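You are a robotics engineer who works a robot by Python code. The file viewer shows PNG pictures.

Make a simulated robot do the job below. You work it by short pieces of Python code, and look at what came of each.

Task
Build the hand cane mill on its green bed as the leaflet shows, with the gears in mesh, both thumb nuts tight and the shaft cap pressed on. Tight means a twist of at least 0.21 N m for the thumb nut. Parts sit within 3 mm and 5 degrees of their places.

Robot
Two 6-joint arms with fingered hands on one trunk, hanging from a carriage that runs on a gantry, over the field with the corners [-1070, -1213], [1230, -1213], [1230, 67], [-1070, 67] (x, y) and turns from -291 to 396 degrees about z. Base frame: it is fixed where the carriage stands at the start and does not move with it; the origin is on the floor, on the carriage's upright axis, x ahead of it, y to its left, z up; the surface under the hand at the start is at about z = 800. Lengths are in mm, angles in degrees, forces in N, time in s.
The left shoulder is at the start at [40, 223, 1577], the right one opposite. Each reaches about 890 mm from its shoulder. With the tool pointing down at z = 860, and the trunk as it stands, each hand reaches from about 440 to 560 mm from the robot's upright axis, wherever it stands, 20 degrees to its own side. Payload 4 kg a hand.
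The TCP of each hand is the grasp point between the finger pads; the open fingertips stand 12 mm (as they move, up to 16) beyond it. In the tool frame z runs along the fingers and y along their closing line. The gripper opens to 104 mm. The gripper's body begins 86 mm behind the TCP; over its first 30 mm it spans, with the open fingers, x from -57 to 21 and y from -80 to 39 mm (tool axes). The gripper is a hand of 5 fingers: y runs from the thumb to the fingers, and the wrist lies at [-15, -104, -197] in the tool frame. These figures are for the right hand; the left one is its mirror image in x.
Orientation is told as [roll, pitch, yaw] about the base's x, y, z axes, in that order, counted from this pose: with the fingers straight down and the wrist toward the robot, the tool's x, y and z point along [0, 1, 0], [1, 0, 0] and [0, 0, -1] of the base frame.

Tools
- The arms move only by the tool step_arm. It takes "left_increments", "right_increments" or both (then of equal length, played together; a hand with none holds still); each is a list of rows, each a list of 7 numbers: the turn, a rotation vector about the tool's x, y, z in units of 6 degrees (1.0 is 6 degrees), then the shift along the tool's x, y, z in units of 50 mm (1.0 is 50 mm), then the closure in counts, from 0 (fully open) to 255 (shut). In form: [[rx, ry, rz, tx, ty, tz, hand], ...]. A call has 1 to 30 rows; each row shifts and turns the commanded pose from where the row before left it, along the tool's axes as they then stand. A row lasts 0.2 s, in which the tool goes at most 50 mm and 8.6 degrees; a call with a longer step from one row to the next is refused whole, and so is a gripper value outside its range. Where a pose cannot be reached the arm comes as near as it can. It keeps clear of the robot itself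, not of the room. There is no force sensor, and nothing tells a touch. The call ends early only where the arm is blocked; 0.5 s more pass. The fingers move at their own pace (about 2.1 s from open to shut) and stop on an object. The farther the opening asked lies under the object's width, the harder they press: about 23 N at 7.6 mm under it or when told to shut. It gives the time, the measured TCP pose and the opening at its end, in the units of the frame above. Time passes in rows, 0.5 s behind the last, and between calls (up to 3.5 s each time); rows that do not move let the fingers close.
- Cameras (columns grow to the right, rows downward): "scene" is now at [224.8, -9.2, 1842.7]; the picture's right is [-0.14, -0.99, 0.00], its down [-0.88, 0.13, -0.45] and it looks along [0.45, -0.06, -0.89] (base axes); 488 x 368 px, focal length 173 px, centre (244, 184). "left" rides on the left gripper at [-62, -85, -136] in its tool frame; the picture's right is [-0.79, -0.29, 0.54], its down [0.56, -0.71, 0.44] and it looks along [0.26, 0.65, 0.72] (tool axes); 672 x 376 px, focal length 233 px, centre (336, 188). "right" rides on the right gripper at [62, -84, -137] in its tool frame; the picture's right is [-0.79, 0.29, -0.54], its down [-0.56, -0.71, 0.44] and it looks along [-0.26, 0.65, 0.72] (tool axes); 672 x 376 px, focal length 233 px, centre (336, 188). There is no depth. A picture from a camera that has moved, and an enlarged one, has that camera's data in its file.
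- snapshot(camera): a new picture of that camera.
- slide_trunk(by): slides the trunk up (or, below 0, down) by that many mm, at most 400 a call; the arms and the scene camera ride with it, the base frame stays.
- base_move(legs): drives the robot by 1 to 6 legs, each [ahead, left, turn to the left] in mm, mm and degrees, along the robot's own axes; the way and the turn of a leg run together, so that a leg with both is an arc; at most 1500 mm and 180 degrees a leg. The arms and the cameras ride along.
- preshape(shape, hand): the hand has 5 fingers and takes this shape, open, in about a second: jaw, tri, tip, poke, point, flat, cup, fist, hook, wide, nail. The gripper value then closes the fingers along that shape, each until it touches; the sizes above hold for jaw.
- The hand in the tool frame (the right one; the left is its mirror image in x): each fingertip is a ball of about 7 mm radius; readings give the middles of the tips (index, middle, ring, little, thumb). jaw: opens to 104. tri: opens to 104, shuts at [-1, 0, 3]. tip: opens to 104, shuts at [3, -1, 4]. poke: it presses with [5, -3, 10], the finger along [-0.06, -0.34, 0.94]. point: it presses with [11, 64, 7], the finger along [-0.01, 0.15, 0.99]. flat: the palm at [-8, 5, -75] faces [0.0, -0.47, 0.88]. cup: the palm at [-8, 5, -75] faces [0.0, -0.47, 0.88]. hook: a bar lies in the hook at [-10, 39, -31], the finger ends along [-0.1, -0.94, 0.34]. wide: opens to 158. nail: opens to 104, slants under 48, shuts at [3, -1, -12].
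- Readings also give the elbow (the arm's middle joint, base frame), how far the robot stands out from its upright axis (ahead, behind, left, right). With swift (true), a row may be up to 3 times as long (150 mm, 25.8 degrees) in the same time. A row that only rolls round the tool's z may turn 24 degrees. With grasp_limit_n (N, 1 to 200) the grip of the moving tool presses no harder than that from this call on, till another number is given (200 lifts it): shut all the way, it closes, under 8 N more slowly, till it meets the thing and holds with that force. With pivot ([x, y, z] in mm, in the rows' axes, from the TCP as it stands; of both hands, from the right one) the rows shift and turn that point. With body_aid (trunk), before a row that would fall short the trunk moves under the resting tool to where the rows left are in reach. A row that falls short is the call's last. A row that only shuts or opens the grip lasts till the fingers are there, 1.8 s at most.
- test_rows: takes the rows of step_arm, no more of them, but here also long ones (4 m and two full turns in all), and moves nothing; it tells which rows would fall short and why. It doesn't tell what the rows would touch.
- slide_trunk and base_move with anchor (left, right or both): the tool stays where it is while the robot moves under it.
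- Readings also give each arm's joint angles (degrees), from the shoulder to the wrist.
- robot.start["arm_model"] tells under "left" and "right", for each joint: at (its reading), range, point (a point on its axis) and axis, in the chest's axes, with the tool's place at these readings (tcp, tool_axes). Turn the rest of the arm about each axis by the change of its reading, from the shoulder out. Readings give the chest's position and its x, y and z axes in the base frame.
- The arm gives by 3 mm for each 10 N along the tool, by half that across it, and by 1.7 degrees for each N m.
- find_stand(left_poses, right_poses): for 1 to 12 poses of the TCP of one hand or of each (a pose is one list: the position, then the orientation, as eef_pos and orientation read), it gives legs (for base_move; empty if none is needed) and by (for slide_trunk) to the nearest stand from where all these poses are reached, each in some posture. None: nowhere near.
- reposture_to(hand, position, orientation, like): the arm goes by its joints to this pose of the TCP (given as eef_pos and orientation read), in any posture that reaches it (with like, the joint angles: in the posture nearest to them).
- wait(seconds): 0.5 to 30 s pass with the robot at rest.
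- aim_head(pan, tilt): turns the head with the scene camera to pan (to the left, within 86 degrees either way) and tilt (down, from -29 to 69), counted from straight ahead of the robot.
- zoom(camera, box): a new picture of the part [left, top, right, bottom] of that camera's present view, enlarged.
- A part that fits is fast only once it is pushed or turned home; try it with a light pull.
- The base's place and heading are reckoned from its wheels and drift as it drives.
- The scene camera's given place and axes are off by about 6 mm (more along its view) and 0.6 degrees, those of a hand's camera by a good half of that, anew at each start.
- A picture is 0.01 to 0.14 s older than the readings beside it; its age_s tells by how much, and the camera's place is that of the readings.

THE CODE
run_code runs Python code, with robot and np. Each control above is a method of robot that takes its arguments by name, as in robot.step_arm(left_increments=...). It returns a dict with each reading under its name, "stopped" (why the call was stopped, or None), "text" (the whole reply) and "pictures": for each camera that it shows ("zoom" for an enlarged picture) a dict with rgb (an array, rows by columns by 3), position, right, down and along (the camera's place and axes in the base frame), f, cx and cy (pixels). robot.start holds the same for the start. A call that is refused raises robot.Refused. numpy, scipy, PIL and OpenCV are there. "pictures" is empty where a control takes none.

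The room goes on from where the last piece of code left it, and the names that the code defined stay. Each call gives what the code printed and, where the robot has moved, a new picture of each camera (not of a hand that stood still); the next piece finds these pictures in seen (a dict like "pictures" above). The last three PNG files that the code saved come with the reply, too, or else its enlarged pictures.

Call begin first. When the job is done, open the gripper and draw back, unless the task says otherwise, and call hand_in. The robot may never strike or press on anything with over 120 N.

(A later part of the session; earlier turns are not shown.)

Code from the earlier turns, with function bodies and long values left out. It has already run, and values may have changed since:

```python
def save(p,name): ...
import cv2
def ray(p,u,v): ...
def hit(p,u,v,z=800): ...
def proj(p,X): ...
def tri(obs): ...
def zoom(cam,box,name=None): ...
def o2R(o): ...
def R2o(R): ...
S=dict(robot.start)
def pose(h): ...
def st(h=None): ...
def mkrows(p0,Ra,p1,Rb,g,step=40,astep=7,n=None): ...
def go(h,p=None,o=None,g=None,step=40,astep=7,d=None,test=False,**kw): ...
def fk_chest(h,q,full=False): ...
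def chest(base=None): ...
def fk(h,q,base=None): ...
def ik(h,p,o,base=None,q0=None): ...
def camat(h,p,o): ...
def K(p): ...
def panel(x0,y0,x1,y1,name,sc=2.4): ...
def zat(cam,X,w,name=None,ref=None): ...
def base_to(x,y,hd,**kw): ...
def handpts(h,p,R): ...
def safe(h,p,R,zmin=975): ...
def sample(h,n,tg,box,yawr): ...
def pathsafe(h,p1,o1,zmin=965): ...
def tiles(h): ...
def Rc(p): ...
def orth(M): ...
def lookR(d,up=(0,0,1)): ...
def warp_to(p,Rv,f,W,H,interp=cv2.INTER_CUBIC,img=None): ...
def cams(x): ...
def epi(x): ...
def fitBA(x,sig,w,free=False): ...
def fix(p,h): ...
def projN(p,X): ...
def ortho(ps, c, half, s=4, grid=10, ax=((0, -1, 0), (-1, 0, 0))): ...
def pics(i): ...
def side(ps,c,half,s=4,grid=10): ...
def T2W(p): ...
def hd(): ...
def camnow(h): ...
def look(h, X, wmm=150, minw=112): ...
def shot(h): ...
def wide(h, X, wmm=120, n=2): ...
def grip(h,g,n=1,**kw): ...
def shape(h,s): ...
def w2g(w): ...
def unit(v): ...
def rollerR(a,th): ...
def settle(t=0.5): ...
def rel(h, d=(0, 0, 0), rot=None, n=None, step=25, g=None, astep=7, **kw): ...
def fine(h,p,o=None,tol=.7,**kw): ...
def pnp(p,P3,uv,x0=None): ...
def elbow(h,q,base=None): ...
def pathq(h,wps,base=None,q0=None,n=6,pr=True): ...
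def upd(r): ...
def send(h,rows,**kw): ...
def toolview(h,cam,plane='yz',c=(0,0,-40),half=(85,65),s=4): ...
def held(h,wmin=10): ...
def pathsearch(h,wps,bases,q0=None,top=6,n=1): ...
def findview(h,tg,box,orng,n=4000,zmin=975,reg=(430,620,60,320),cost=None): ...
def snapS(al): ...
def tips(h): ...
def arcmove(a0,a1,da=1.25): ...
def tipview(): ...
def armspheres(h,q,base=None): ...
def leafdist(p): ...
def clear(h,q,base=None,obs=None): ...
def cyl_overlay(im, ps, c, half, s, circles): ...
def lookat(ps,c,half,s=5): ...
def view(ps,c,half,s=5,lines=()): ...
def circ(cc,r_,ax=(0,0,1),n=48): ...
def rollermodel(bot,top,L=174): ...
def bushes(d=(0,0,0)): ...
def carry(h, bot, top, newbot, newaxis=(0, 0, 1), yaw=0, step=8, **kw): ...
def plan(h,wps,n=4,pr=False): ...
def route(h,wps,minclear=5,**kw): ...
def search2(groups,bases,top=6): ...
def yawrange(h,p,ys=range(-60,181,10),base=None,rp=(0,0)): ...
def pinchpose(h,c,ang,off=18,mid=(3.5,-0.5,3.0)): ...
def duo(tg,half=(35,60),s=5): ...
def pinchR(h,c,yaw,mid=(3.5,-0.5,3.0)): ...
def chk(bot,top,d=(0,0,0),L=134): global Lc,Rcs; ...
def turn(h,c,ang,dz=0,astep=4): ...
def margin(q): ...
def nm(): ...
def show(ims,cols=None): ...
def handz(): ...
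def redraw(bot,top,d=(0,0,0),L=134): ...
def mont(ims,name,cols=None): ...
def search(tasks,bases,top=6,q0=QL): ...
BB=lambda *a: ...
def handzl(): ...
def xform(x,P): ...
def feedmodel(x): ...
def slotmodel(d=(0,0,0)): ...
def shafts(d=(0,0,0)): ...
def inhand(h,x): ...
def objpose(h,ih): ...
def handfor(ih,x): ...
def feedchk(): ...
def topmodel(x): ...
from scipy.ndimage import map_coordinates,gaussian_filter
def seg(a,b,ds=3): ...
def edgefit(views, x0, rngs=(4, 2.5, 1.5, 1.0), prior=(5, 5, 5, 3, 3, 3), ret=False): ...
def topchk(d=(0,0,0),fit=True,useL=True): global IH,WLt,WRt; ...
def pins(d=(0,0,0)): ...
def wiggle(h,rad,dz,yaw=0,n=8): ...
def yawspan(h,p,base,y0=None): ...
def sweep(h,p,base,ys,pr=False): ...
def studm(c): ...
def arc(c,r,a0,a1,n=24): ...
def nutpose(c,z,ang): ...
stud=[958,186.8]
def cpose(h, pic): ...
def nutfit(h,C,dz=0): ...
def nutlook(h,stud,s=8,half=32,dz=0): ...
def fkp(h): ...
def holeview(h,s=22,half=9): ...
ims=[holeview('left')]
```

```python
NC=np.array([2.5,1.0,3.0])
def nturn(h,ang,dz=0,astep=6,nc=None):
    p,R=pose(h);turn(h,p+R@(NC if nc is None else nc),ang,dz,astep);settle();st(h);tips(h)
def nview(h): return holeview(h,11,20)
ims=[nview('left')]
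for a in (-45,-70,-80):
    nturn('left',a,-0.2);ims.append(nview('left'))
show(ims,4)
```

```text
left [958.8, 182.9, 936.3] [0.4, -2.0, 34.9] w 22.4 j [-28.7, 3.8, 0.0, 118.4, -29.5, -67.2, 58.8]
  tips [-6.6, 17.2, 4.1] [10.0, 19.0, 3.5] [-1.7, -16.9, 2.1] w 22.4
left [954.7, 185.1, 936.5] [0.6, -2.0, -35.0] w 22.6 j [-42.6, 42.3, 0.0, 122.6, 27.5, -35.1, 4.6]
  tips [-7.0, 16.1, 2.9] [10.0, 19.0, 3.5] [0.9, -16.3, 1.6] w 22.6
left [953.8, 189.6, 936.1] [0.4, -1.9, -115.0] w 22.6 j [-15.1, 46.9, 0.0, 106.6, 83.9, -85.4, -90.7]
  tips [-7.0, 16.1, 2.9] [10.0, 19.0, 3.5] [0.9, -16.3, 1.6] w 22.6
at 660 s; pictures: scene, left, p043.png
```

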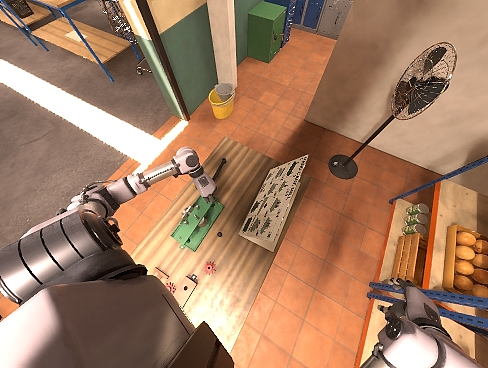

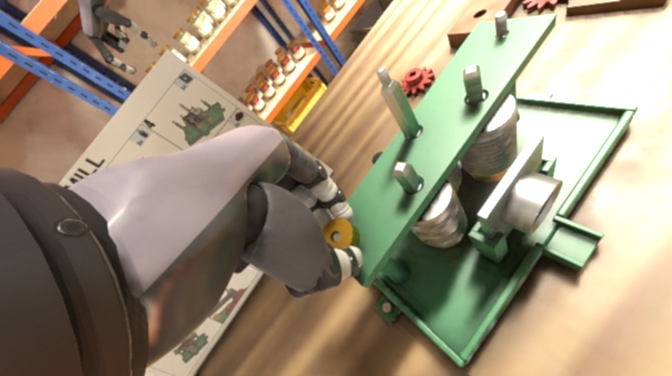

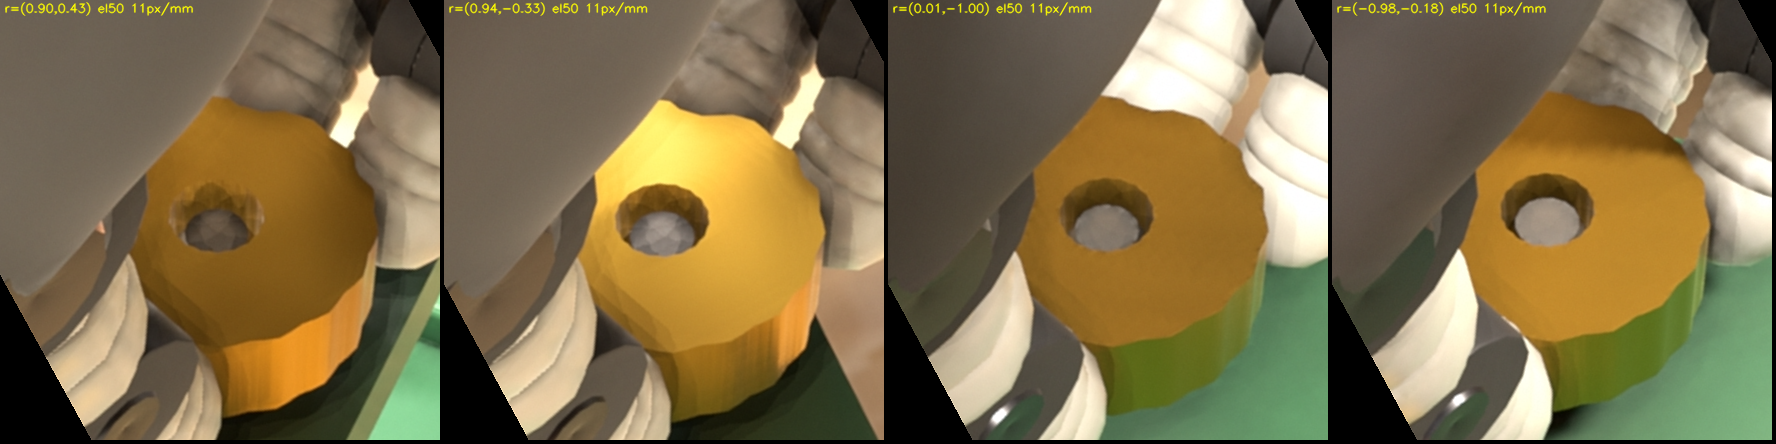

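```python
NC=np.array([3.0,1.0,3.0])
def regrip(h,stud,y0,z=935.3,w=14):
    grip(h,w2g(46),2);settle()
    y1=S[h+'_orientation'][2];n=max(1,int(abs(y0-y1)/60)+1)
    for y in np.linspace(y1,y0,n+1)[1:]:
        R=o2R([0,0,y]);go(h,np.r_[stud,z]-R@np.r_[NC[:2],0],R,astep=8)
    settle();R=o2R([0,0,y0]);go(h,np.r_[stud,z]-R@np.r_[NC[:2],0],R);settle()
    grip(h,w2g(30),1);grip(h,w2g(w),3);settle();st(h);tips(h)
stud=[957.6,186.9]
regrip('left',stud,80)
ims=[nview('left')]
for a in (-65,-65,-65):
    nturn('left',a,-0.15);ims.append(nview('left'))
show(ims,4)
```

```text
left [960.9, 184.7, 933.4] [-0.1, 0.0, 79.7] w 23.5 j [-14.8, -1.9, 0.0, 108.4, -38.9, -95.5, 91.5]
  tips [-8.2, 17.0, 2.9] [10.0, 18.6, 2.7] [-0.4, -18.1, 2.2] w 23.5
left [957.4, 183.8, 935.2] [0.2, 0.4, 15.1] w 22.4 j [-33.4, 13.4, 0.0, 121.6, -13.9, -59.5, 44.8]
  tips [-6.7, 18.7, 3.2] [9.7, 18.7, 4.4] [-0.4, -18.1, 2.2] w 22.4
left [955.0, 186.1, 933.0] [0.7, 0.0, -49.9] w 22.7 j [-40.6, 49.3, 0.0, 121.5, 46.5, -36.4, -16.0]
  tips [-6.7, 18.7, 3.2] [10.4, 19.0, 2.6] [-1.1, -16.7, 2.1] w 22.7
left [955.2, 190.4, 933.7] [0.7, -0.2, -115.2] w 22.4 j [-15.4, 45.8, 0.0, 107.6, 81.0, -85.6, -90.1]
  tips [-7.7, 16.8, 3.1] [10.4, 19.0, 2.6] [-0.2, -17.7, 1.5] w 22.4
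at 683 s; pictures: scene, p044.png
```

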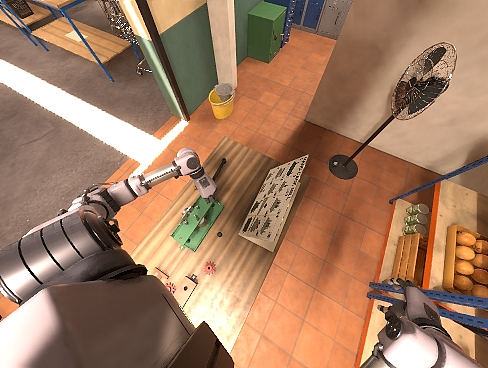

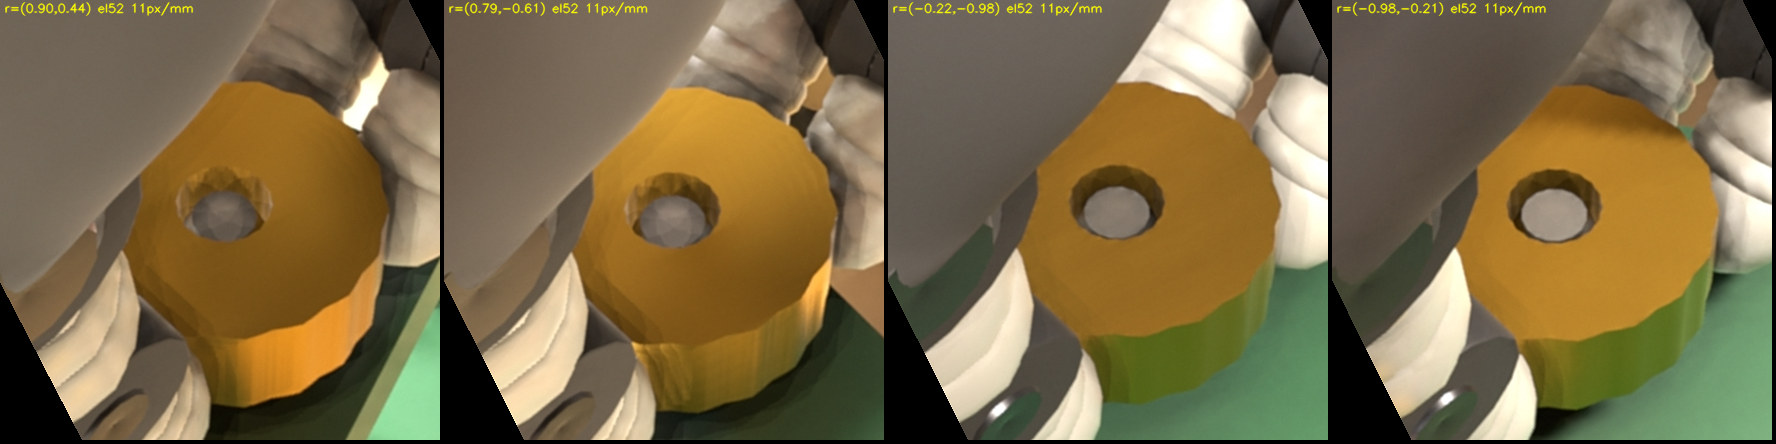

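```python
def nphase(h,N=None):
    p,R=pose(h);z=look(h,p+[0,0,2],42);p,R=cpose(h,z);c0=p+R@np.array([2.5,1,-2.5])
    az=np.degrees(np.arctan2(*(z['position']-c0)[[1,0]]))
    import io,contextlib
    with contextlib.redirect_stdout(io.StringIO()):
        x=edgefit([([z],[circ([0,0,0],4.28),arc([0,0,0],14.85,az-5,az+180,40)])],np.r_[c0,0,0,0],rngs=(2.5,1.5,1,.6),prior=(3,3,3,.5,.5,.01))
    t=np.radians(np.arange(az-5,az+185,1.));rr=np.linspace(13.8,16,45)
    X=xform(x,np.stack([rr[None]*np.cos(t)[:,None],rr[None]*np.sin(t)[:,None],0*t[:,None]*rr[None]],-1).reshape(-1,3));uv=projN(z,X)-.5
    im=gaussian_filter(z['rgb'].astype(np.float32),(1,1,0));pr=np.stack([map_coordinates(im[...,c],[uv[:,1],uv[:,0]],order=1) for c in range(3)],-1).reshape(len(t),len(rr),3)
    g=np.linalg.norm(np.gradient(pr,axis=1),axis=-1);r_=rr[g.argmax(1)];w=np.minimum(g.max(1),6)
    from scipy.ndimage import median_filter
    d=np.clip(r_-median_filter(r_,21,mode='nearest'),-.3,.3)*w
    am={n:(d*np.exp(1j*n*t)).sum()/w.sum() for n in (16,18,20)}
    n=N or max(am,key=lambda k:abs(am[k]));ph=np.degrees(np.angle(am[n]))/n;yaw=R2o(R)[2]
    print('  knurl n',n,'amp',round(abs(am[n]),3),'world',round(ph%(360/n),1),'in hand',round((ph-yaw)%(360/n),1),'yaw',round(yaw,1))
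    return view(z,c0,20,9)
ims=[nphase('left')]
regrip('left',stud,80)
ims+=[nphase('left')]
for a in (-47,-47,-47,-47):
    nturn('left',a,-0.1);ims.append(nphase('left'))
show(ims,3)
```

```text
knurl n 18 amp 0.077 world 9.6 in hand 4.7 yaw -115.1
left [961.4, 184.6, 935.0] [0.1, 0.2, 80.1] w 21.6 j [-14.7, -1.7, 0.0, 108.5, -38.5, -96.0, 91.5]
  tips [-7.2, 17.2, 4.5] [10.4, 18.0, 3.4] [0.3, -17.5, 2.9] w 21.6
  knurl n 18 amp 0.059 world 9.3 in hand 9.1 yaw 80.1
left [958.2, 183.6, 935.2] [-0.1, -0.1, 33.4] w 21.4 j [-28.9, 5.7, 0.0, 119.0, -25.4, -67.8, 57.7]
  tips [-7.0, 17.5, 4.0] [9.3, 19.7, 4.5] [0.9, -18.0, 2.2] w 21.4
  knurl n 18 amp 0.065 world 0.2 in hand 6.7 yaw 33.5
left [956.4, 183.1, 934.9] [-0.2, 0.3, -13.7] w 21.5 j [-39.1, 29.5, 0.0, 123.2, 8.6, -46.2, 24.1]
  tips [-6.5, 18.3, 3.7] [9.3, 19.7, 4.5] [-1.0, -16.3, 3.2] w 21.5
  knurl n 18 amp 0.064 world 14.6 in hand 8.5 yaw -13.8
left [954.6, 185.0, 934.1] [-0.4, 0.3, -60.9] w 21.5 j [-38.0, 54.0, 0.0, 120.0, 61.6, -39.2, -31.9]
  tips [-6.3, 16.4, 2.8] [9.3, 19.7, 4.5] [-0.3, -17.7, 2.8] w 21.5
  knurl n 18 amp 0.07 world 6.4 in hand 7.3 yaw -60.9
left [954.9, 188.7, 934.4] [-0.2, 0.4, -107.5] w 21.5 j [-18.4, 48.1, 0.0, 109.5, 81.6, -78.8, -83.0]
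  tips [-6.3, 16.4, 2.8] [9.9, 19.2, 2.7] [-0.3, -17.7, 2.8] w 21.5
  knurl n 18 amp 0.079 world 19.4 in hand 6.8 yaw -107.5
at 707 s; pictures: scene, left, p045.png
```

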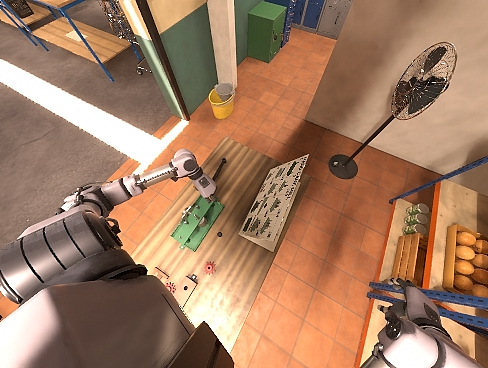

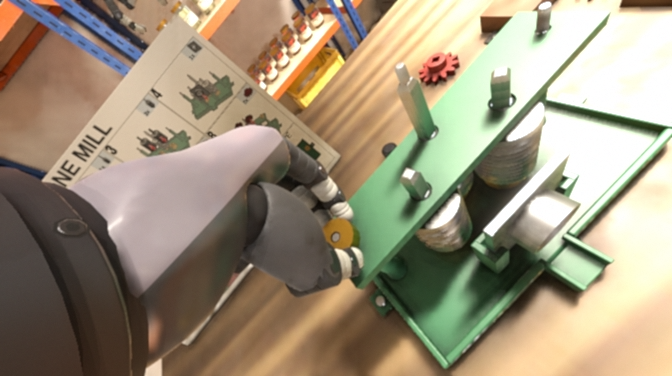

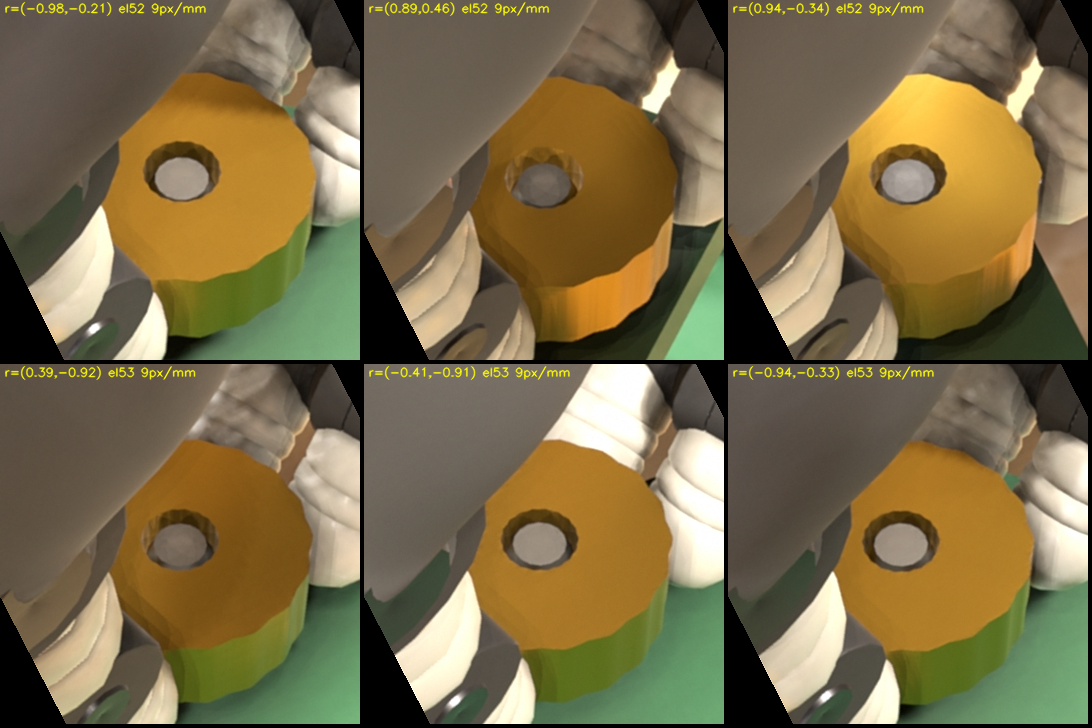

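```python
regrip('left',stud,80,z=934.6)
ims=[nphase('left')]
for a in (-47,-47,-47,-47):
    nturn('left',a,-0.1);ims.append(nphase('left'))
show(ims,3)
```

```text
left [963.3, 184.8, 933.1] [-0.2, 0.1, 79.8] w 21.6 j [-14.7, -1.9, 0.0, 108.1, -38.9, -95.3, 91.6]
  tips [-7.5, 16.5, 3.3] [10.3, 19.5, 4.3] [-0.5, -18.1, 2.7] w 21.6
  knurl n 18 amp 0.091 world 0.7 in hand 1.0 yaw 79.8
left [959.9, 184.1, 931.6] [-0.4, 0.2, 33.4] w 20.9 j [-28.7, 5.9, 0.0, 118.6, -25.0, -67.7, 57.6]
  tips [-7.3, 16.2, 3.8] [9.5, 17.9, 4.2] [-0.4, -18.3, 1.8] w 20.9
  knurl n 18 amp 0.088 world 14.9 in hand 1.6 yaw 33.2
left [956.0, 181.9, 933.8] [-0.1, 0.6, -13.8] w 20.5 j [-38.5, 29.2, 0.0, 123.0, 9.1, -47.0, 23.3]
  tips [-7.3, 16.2, 3.8] [9.5, 17.9, 4.2] [-0.4, -18.3, 1.8] w 20.5
  knurl n 18 amp 0.087 world 7.9 in hand 1.8 yaw -13.9
left [954.5, 186.2, 932.3] [-0.2, 0.4, -60.7] w 20.5 j [-37.6, 53.0, 0.0, 119.9, 60.9, -40.0, -32.0]
  tips [-7.3, 16.2, 3.8] [9.5, 17.9, 4.2] [0.0, -17.9, 2.4] w 20.5
  knurl n 18 amp 0.082 world 0.3 in hand 1.0 yaw -60.7
left [954.0, 187.9, 932.4] [-0.4, 0.4, -107.6] w 20.6 j [-17.8, 47.5, 0.0, 109.0, 81.3, -79.7, -83.2]
  tips [-7.3, 16.2, 3.8] [9.5, 17.9, 4.2] [0.0, -17.9, 2.4] w 20.6
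  knurl n 18 amp 0.095 world 14.5 in hand 2.2 yaw -107.7
at 731 s; pictures: scene, p046.png
```

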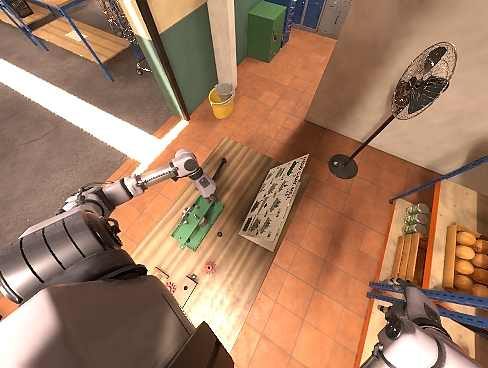

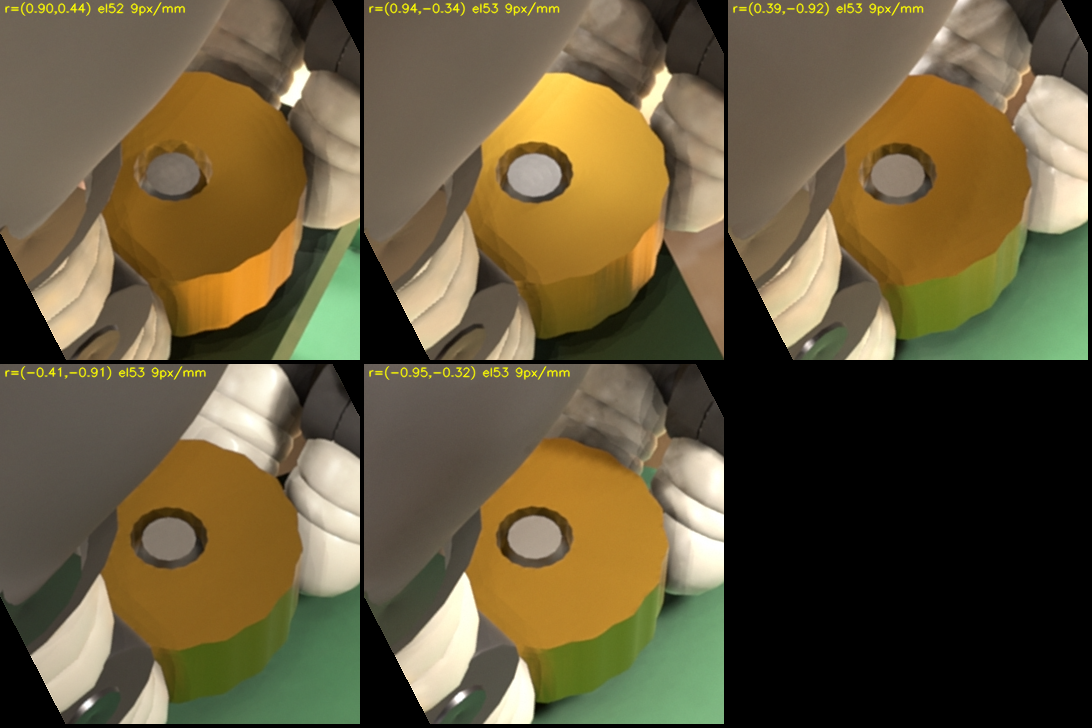

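```python
regrip('left',stud,80,z=935.8)
ims=[nphase('left')]
for a in (-27,-27,-27,-27,-27):
    nturn('left',a,-0.05,astep=4);ims.append(nphase('left'))
show(ims,3)
```

```text
left [959.4, 183.7, 934.7] [-0.1, -0.1, 80.0] w 21.2 j [-14.9, -2.2, 0.0, 108.7, -39.4, -95.6, 91.5]
  tips [-7.0, 17.6, 4.1] [9.4, 18.4, 4.0] [-0.5, -16.2, 2.7] w 21.2
  knurl n 16 amp 0.06 world 2.1 in hand 12.1 yaw 79.9
left [959.1, 184.1, 935.9] [0.2, -0.3, 53.0] w 21.2 j [-23.2, 0.1, 0.0, 115.0, -35.0, -78.6, 71.3]
  tips [-7.0, 17.6, 4.1] [9.4, 18.4, 4.0] [-0.5, -16.5, 0.8] w 21.2
  knurl n 18 amp 0.059 world 6.8 in hand 13.9 yaw 52.9
left [957.0, 183.7, 935.5] [-0.3, -0.3, 25.9] w 21.5 j [-31.3, 8.4, 0.0, 120.4, -21.4, -63.7, 52.7]
  tips [-7.0, 17.6, 4.1] [9.4, 18.4, 4.0] [-0.5, -16.5, 0.8] w 21.5
  knurl n 18 amp 0.067 world 20.0 in hand 14.0 yaw 26.0
left [956.0, 184.7, 936.3] [0.0, -0.2, -1.3] w 21.0 j [-37.3, 21.9, 0.0, 123.0, -2.3, -51.3, 33.7]
  tips [-7.0, 17.6, 4.1] [10.2, 19.7, 4.0] [1.4, -17.1, 2.8] w 21.0
  knurl n 20 amp 0.053 world 12.6 in hand 13.9 yaw -1.3
left [954.9, 185.3, 935.1] [0.0, -0.3, -28.1] w 20.4 j [-41.3, 38.4, 0.0, 123.0, 21.6, -39.8, 11.5]
  tips [-7.0, 17.6, 4.1] [10.2, 19.7, 4.0] [-0.5, -17.5, 2.8] w 20.4
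  knurl n 18 amp 0.066 world 5.7 in hand 13.9 yaw -28.1
left [955.2, 186.8, 935.9] [-0.1, -0.5, -55.0] w 20.3 j [-40.4, 52.9, 0.0, 121.0, 54.5, -35.7, -23.0]
  tips [-7.0, 17.6, 4.1] [10.4, 19.0, 3.4] [-0.5, -17.5, 2.8] w 20.3
  knurl n 16 amp 0.052 world 2.5 in hand 12.4 yaw -54.9
at 756 s; pictures: scene, left, p047.png
```

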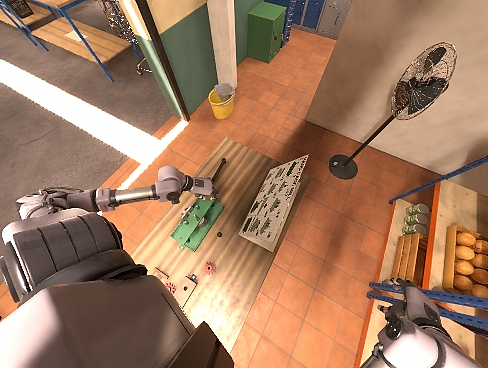

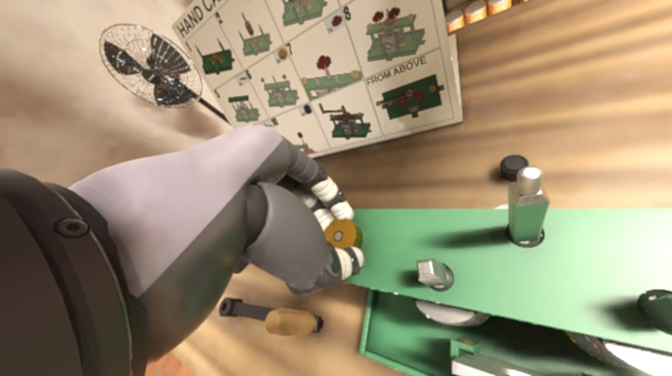

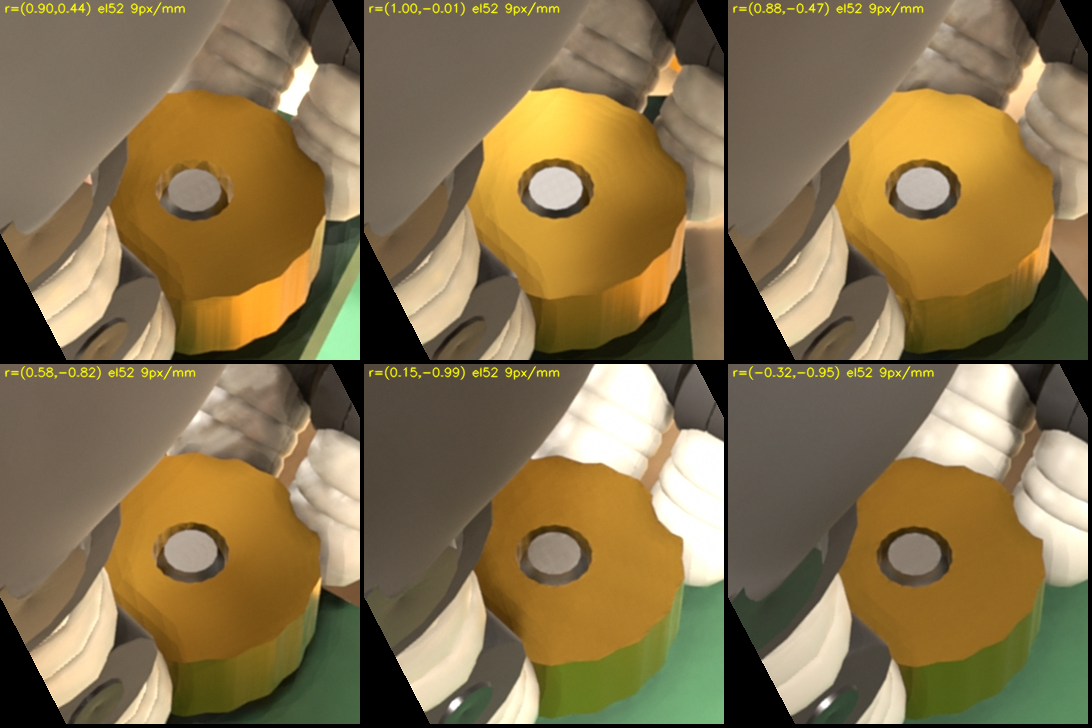

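```python
ims=[]
for a in (-27,-27):
    nturn('left',a,-0.05,astep=4);ims.append(nphase('left',18))
regrip('left',stud,80,z=934.5)
ims+=[nphase('left',18)]
for a in (-27,-27,-27):
    nturn('left',a,-0.05,astep=4);ims.append(nphase('left',18))
show(ims,3)
```

```text
left [954.5, 186.8, 935.5] [-0.4, -0.4, -82.1] w 20.5 j [-30.7, 56.1, 0.0, 115.4, 80.8, -52.1, -60.4]
  tips [-7.2, 17.2, 3.7] [10.4, 19.0, 3.4] [0.4, -18.2, 2.7] w 20.5
  knurl n 18 amp 0.031 world 16.6 in hand 18.5 yaw -81.9
left [953.7, 189.2, 935.5] [-0.2, -0.4, -109.2] w 20.6 j [-17.5, 48.0, 0.0, 108.6, 82.8, -80.5, -84.9]
  tips [-7.2, 17.2, 3.7] [10.4, 19.0, 3.4] [0.4, -18.2, 2.7] w 20.6
  knurl n 18 amp 0.018 world 12.6 in hand 1.8 yaw -109.3
left [960.5, 185.4, 934.2] [-0.1, -0.1, 79.8] w 22.6 j [-14.8, -2.1, 0.0, 108.3, -39.1, -95.4, 91.5]
  tips [-7.6, 17.8, 3.8] [9.6, 19.9, 3.3] [0.1, -18.0, 2.6] w 22.6
  knurl n 18 amp 0.054 world 10.6 in hand 10.8 yaw 79.8
left [960.5, 183.7, 934.9] [0.1, -0.1, 53.0] w 21.0 j [-23.1, 0.2, 0.0, 114.8, -34.8, -78.6, 71.4]
  tips [-7.3, 17.1, 4.6] [9.6, 19.9, 3.3] [0.1, -18.4, 3.5] w 21.0
  knurl n 18 amp 0.055 world 4.5 in hand 11.6 yaw 52.9
left [957.7, 182.4, 933.2] [-0.2, -0.4, 26.0] w 21.1 j [-31.0, 8.1, 0.0, 120.0, -21.7, -63.5, 52.6]
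  tips [-7.3, 17.1, 4.6] [9.6, 19.9, 3.3] [0.1, -17.0, 2.7] w 21.1
  knurl n 18 amp 0.046 world 19.0 in hand 13.1 yaw 25.9
left [956.3, 182.9, 933.5] [-0.2, -0.4, -0.8] w 21.0 j [-37.0, 21.3, 0.0, 122.7, -2.6, -51.2, 33.7]
  tips [-7.3, 17.1, 4.6] [9.6, 19.9, 3.3] [-0.7, -17.6, 2.0] w 21.0
  knurl n 18 amp 0.063 world 12.9 in hand 13.8 yaw -0.9
at 781 s; pictures: scene, left, p048.png
```

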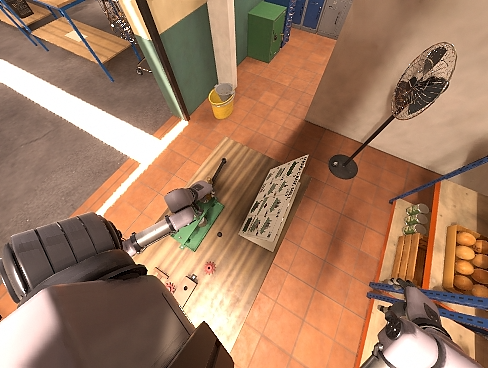

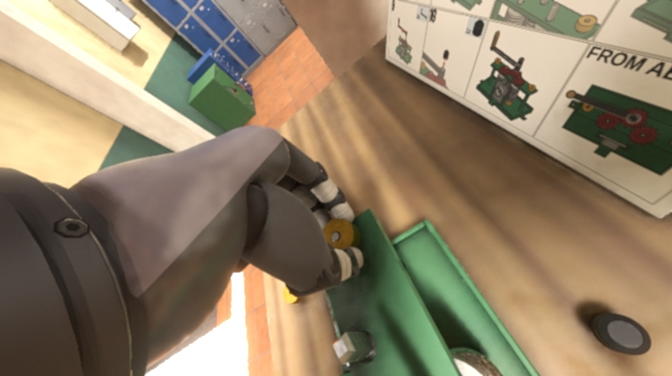

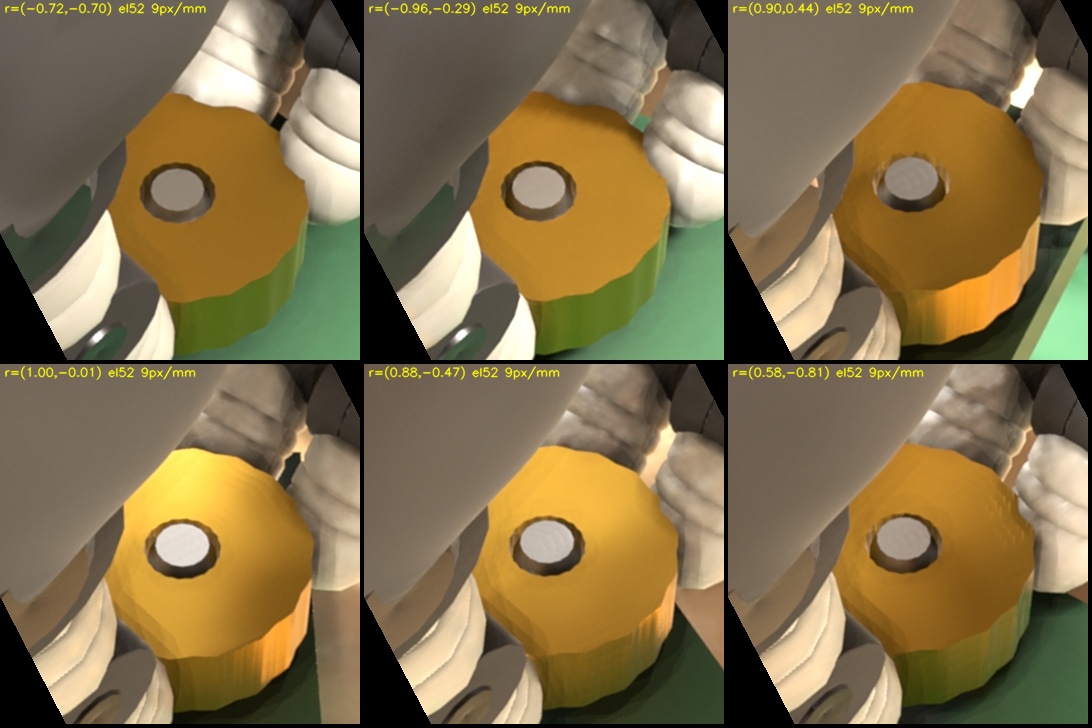

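```python
ims=[]
for a in (-17,-17,-17,-17,-17,-17):
    nturn('left',a,-0.03,astep=3);ims.append(nphase('left',18))
show(ims,3)
```

```text
left [955.7, 183.6, 933.7] [-0.4, -0.3, -17.8] w 22.2 j [-39.9, 31.9, 0.0, 122.9, 12.1, -43.5, 20.8]
  tips [-7.3, 17.1, 4.6] [9.8, 19.0, 4.2] [-1.2, -18.1, 1.8] w 22.2
  knurl n 18 amp 0.098 world 18.8 in hand 16.7 yaw -17.9
left [955.8, 182.8, 933.7] [-0.4, -0.3, -34.9] w 20.3 j [-41.0, 42.0, 0.0, 122.4, 29.7, -38.0, 3.3]
  tips [-7.6, 15.9, 3.5] [9.8, 19.0, 4.2] [-0.6, -18.3, 3.1] w 20.3
  knurl n 18 amp 0.086 world 1.2 in hand 16.1 yaw -34.9
left [954.3, 185.2, 935.5] [-0.4, -0.4, -51.9] w 21.3 j [-40.1, 51.0, 0.0, 121.1, 51.1, -36.3, -19.3]
  tips [-7.6, 15.9, 3.5] [9.8, 19.0, 4.2] [-0.5, -18.1, 1.8] w 21.3
  knurl n 18 amp 0.084 world 4.4 in hand 16.3 yaw -52.0
left [953.6, 186.3, 933.7] [-0.5, -0.4, -68.8] w 20.5 j [-35.6, 55.7, 0.0, 118.2, 71.3, -42.4, -44.2]
  tips [-7.6, 15.9, 3.5] [9.8, 19.0, 4.2] [-0.8, -17.9, 2.0] w 20.5
  knurl n 18 amp 0.069 world 9.7 in hand 18.7 yaw -69.0
left [955.4, 187.8, 935.1] [-0.6, -0.3, -86.2] w 20.8 j [-27.9, 54.2, 0.0, 113.8, 81.7, -57.4, -64.9]
  tips [-7.6, 15.9, 3.5] [9.8, 19.0, 4.2] [-0.8, -17.9, 2.0] w 20.8
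  knurl n 18 amp 0.045 world 12.1 in hand 18.3 yaw -86.3
left [955.6, 188.1, 934.3] [-0.5, -0.1, -102.7] w 20.5 j [-19.9, 49.3, 0.0, 109.9, 82.4, -74.7, -79.3]
  tips [-7.6, 15.9, 3.5] [9.8, 19.0, 4.2] [-0.1, -18.5, 2.9] w 20.5
  knurl n 18 amp 0.028 world 16.5 in hand 19.2 yaw -102.7
at 794 s; pictures: scene, left, p049.png
```

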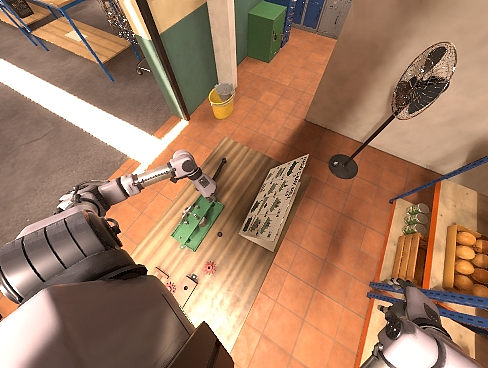

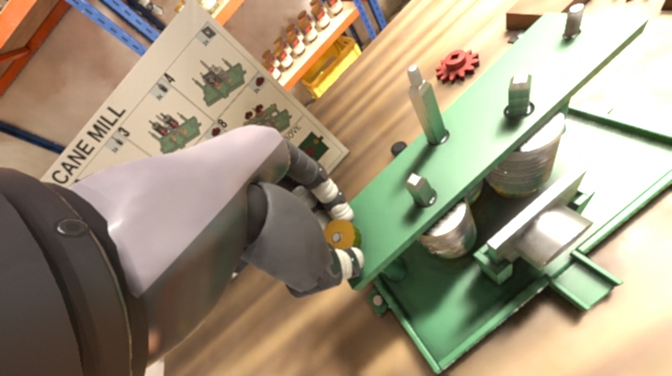

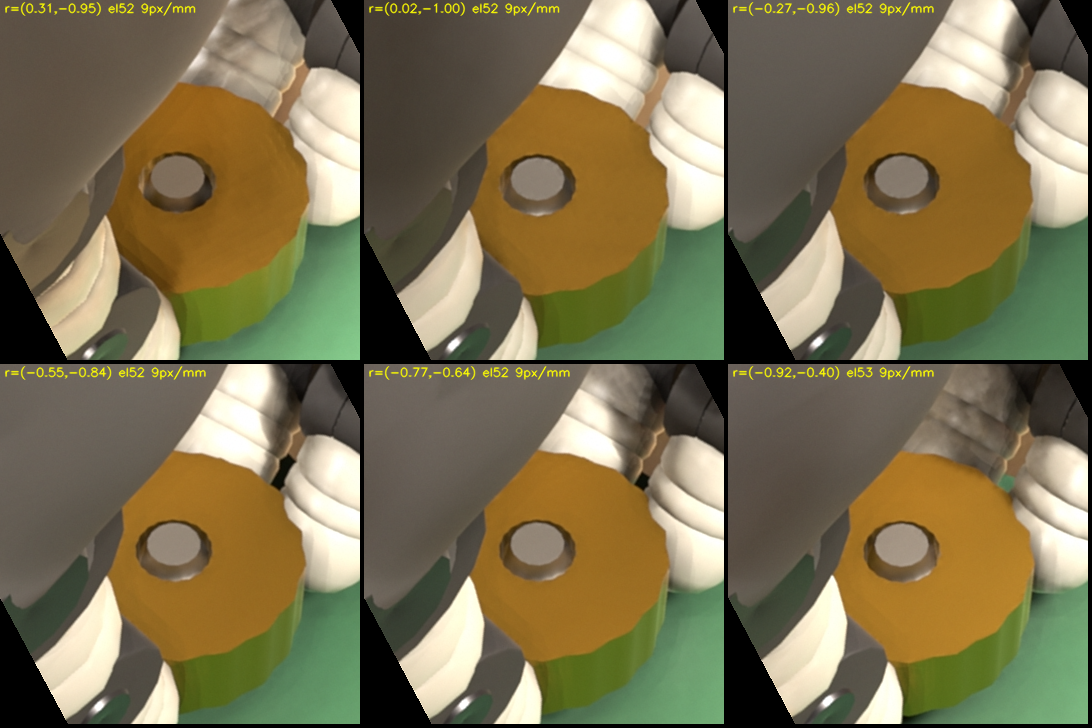

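```python
def nphase(h,N=18,s=9):
    p,R=pose(h);z=look(h,p+[0,0,2],42);p,R=cpose(h,z);c0=p+R@np.array([2.5,1,-2.5])
    az=np.degrees(np.arctan2(*(z['position']-c0)[[1,0]]))
    import io,contextlib
    with contextlib.redirect_stdout(io.StringIO()):
        x=edgefit([([z],[circ([0,0,0],4.28),arc([0,0,0],14.85,az-5,az+90,30)])],np.r_[c0,0,0,0],rngs=(2.5,1.5,1,.6),prior=(3,3,3,.5,.5,.01))
    t=np.radians(np.arange(az-2,az+78,.5));rr=np.linspace(13.8,16,45)
    X=xform(x,np.stack([rr[None]*np.cos(t)[:,None],rr[None]*np.sin(t)[:,None],0*t[:,None]*rr[None]],-1).reshape(-1,3));uv=projN(z,X)-.5
    im=gaussian_filter(z['rgb'].astype(np.float32),(1,1,0));pr=np.stack([map_coordinates(im[...,c],[uv[:,1],uv[:,0]],order=1) for c in range(3)],-1).reshape(len(t),len(rr),3)
    g=np.linalg.norm(np.gradient(pr,axis=1),axis=-1);r_=rr[g.argmax(1)];w=np.minimum(g.max(1),4)
    from scipy.ndimage import median_filter
    d=np.clip(r_-median_filter(r_,41,mode='reflect'),-.3,.3)*w
    am=(d*np.exp(1j*N*t)).sum()/w.sum();ph=np.degrees(np.angle(am))/N;yaw=R2o(R)[2]
    print('  knurl amp',round(abs(am),3),'world',round(ph%20,1),'in hand',round((ph-yaw)%20,1),'yaw',round(yaw,1))
    return view(z,c0,20,s)
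nphase('left')
regrip('left',stud,80,z=933.8)
ims=[nphase('left')]
for a in (-30,-30,-30,-30,-30):
    nturn('left',a,-0.05,astep=3);ims.append(nphase('left'))
show(ims,3)
```

```text
knurl amp 0.09 world 17.6 in hand 0.2 yaw -102.7
left [960.3, 186.8, 933.0] [0.0, 0.1, 79.8] w 19.4 j [-14.8, -1.7, 0.0, 108.2, -38.7, -95.7, 91.5]
  tips [-7.1, 15.9, 4.3] [9.7, 17.9, 4.1] [0.5, -18.5, 3.5] w 19.4
  knurl amp 0.079 world 17.5 in hand 17.7 yaw 79.8
left [959.4, 184.9, 933.5] [0.1, 0.0, 50.0] w 19.9 j [-24.2, 1.1, 0.0, 115.4, -33.4, -76.8, 69.4]
  tips [-7.1, 17.1, 4.0] [9.7, 17.9, 4.1] [-0.6, -17.7, 3.3] w 19.9
  knurl amp 0.106 world 13.8 in hand 3.8 yaw 49.9
left [957.2, 182.7, 933.6] [0.1, -0.1, 20.7] w 20.3 j [-32.3, 10.6, 0.0, 120.7, -18.1, -61.3, 48.7]
  tips [-6.9, 17.5, 3.5] [9.9, 19.1, 4.0] [-0.6, -17.7, 3.3] w 20.3
  knurl amp 0.055 world 4.9 in hand 4.4 yaw 20.4
left [954.1, 178.8, 934.6] [-0.4, -0.4, -9.9] w 19.1 j [-38.7, 26.7, 0.0, 123.1, 4.9, -47.2, 27.1]
  tips [-7.4, 14.6, 3.1] [10.1, 20.0, 3.8] [0.4, -16.2, 3.3] w 19.1
  knurl amp 0.063 world 15.1 in hand 5.1 yaw -10.0
left [953.7, 183.8, 934.6] [-0.3, 0.1, -39.4] w 19.6 j [-41.6, 44.9, 0.0, 122.6, 34.5, -37.2, -1.5]
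  tips [-7.6, 16.5, 3.1] [10.1, 20.0, 3.8] [0.4, -16.2, 3.3] w 19.6
  knurl amp 0.049 world 13.3 in hand 12.8 yaw -39.4
left [945.0, 183.3, 932.6] [-0.7, -0.3, -69.9] w 18.3 j [-36.8, 56.3, 0.0, 118.9, 71.6, -42.1, -44.8]
  tips [-6.3, 9.1, 2.1] [10.5, 20.7, 3.8] [-0.1, -12.1, 3.3] w 18.3
  knurl amp 0.04 world 12.5 in hand 2.4 yaw -69.9
at 822 s; pictures: scene, left, p050.png
```

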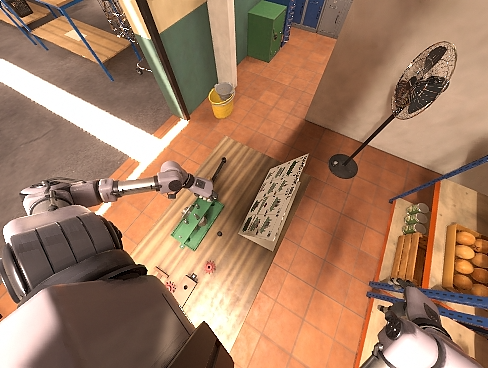

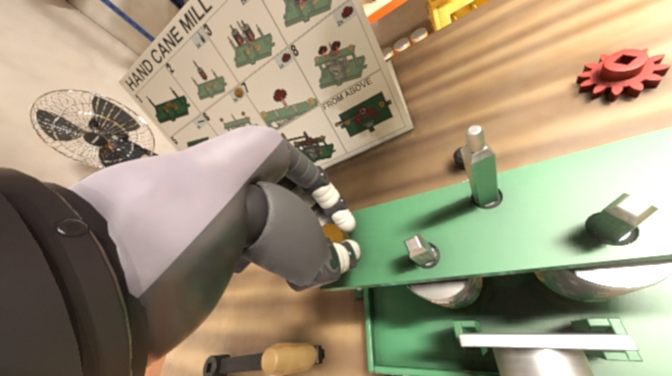

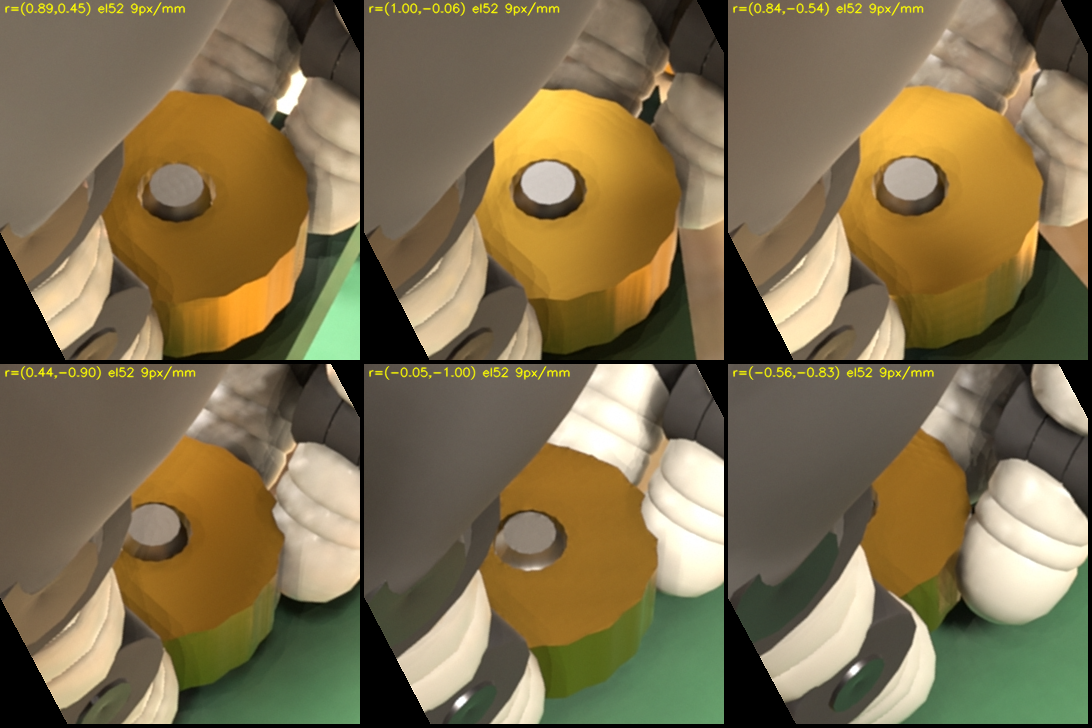

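```python
st('left');p0_=shot('left')
grip('left',w2g(50),3);settle();st('left');p1_=shot('left')
def flowrot(pa,pb,mask=None):
    ga,gb=[cv2.cvtColor(p['rgb'],cv2.COLOR_RGB2GRAY) for p in (pa,pb)]
    pts=cv2.goodFeaturesToTrack(ga,300,.02,6,mask=mask);q,ok,_=cv2.calcOpticalFlowPyrLK(ga,gb,pts,None,winSize=(17,17),maxLevel=3)
    return pts[ok[:,0]==1,0],q[ok[:,0]==1,0]
show([p0_['rgb'],p1_['rgb']],2)
```

```text
left [945.0, 183.3, 932.6] [-0.7, -0.3, -69.9] w 18.3 j [-36.8, 56.3, 0.0, 118.9, 71.6, -42.1, -44.8]
left [951.5, 188.7, 933.2] [-0.3, 0.3, -70.1] w 50.5 j [-35.7, 56.0, 0.0, 118.3, 71.6, -43.3, -45.2]
at 825 s; pictures: scene, left, p051.png
```

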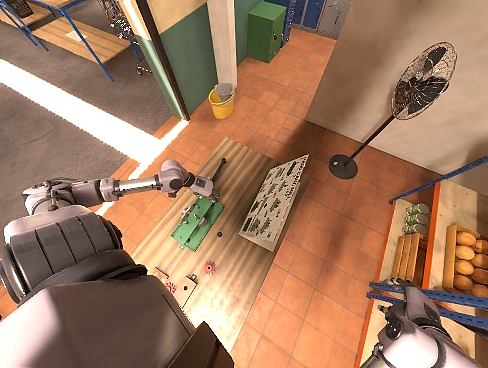

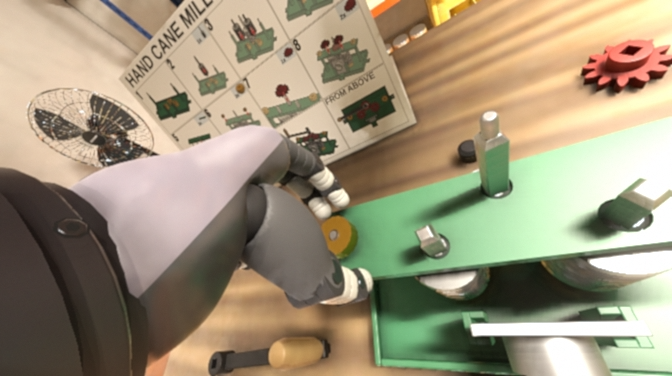

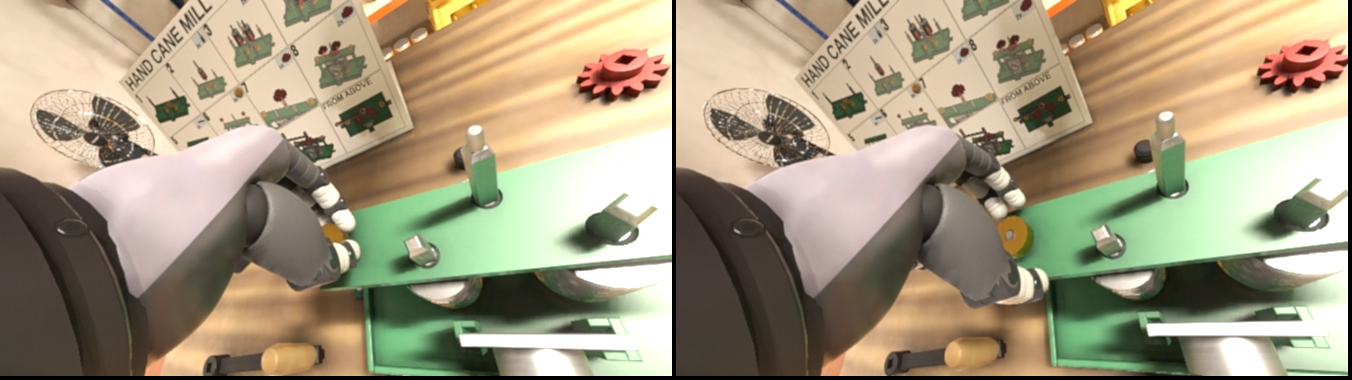

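```python
regrip('left',stud,60,z=934.3,w=0)
ims=[nphase('left')]
for a in (-8,-8,-8,-8,-8):
    nturn('left',a,0,astep=2);ims.append(nphase('left'))
grip('left',w2g(46),3);settle();st('left');nphase('left')
show(ims,3)
```

```text
left [959.8, 184.4, 934.5] [-0.1, -0.1, 59.8] w 22.9 j [-21.0, -0.7, 0.0, 113.2, -36.6, -82.6, 76.5]
  tips [-7.5, 16.8, 2.9] [10.2, 20.2, 3.6] [0.7, -18.4, 3.0] w 22.9
  knurl amp 0.05 world 14.9 in hand 15.1 yaw 59.8
left [959.6, 184.2, 934.6] [0.1, -0.2, 52.1] w 20.6 j [-23.2, 0.5, 0.0, 114.9, -34.5, -78.1, 70.8]
  tips [-6.8, 15.8, 4.0] [10.0, 19.3, 2.6] [0.1, -18.0, 2.9] w 20.6
  knurl amp 0.088 world 13.2 in hand 1.1 yaw 52.1
left [959.4, 183.8, 934.6] [0.2, -0.2, 44.3] w 20.6 j [-25.5, 2.2, 0.0, 116.6, -31.3, -73.7, 65.1]
  tips [-6.8, 15.8, 4.0] [10.2, 18.1, 2.7] [-1.9, -16.8, 2.0] w 20.6
  knurl amp 0.024 world 9.0 in hand 4.7 yaw 44.3
left [960.7, 179.9, 934.9] [-0.2, -0.1, 36.4] w 20.1 j [-27.7, 4.2, 0.0, 118.2, -27.6, -69.3, 59.5]
  tips [-7.1, 14.9, 4.2] [9.6, 20.5, 2.1] [-0.6, -16.3, 2.1] w 20.1
  knurl amp 0.054 world 16.7 in hand 0.2 yaw 36.5
left [961.4, 178.6, 934.6] [-0.4, -0.2, 28.5] w 19.9 j [-29.5, 6.7, 0.0, 119.4, -23.2, -65.3, 53.8]
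  tips [-6.9, 11.4, 2.8] [10.0, 19.1, 3.6] [0.4, -15.4, 1.6] w 19.9
  knurl amp 0.05 world 18.4 in hand 9.9 yaw 28.5
left [962.0, 176.6, 934.3] [-0.4, 0.1, 20.4] w 18.4 j [-31.4, 9.8, 0.0, 120.6, -17.8, -61.7, 47.8]
  tips [-6.7, 11.1, 2.3] [10.0, 19.1, 3.6] [-0.3, -13.6, 2.6] w 18.4
  knurl amp 0.099 world 7.8 in hand 7.4 yaw 20.4
left [959.0, 182.8, 934.0] [0.1, 0.2, 20.1] w 47.7 j [-31.7, 10.6, 0.0, 120.7, -17.4, -61.9, 47.9]
  knurl amp 0.053 world 14.2 in hand 14.0 yaw 20.2
at 846 s; pictures: scene, left, p052.png
```

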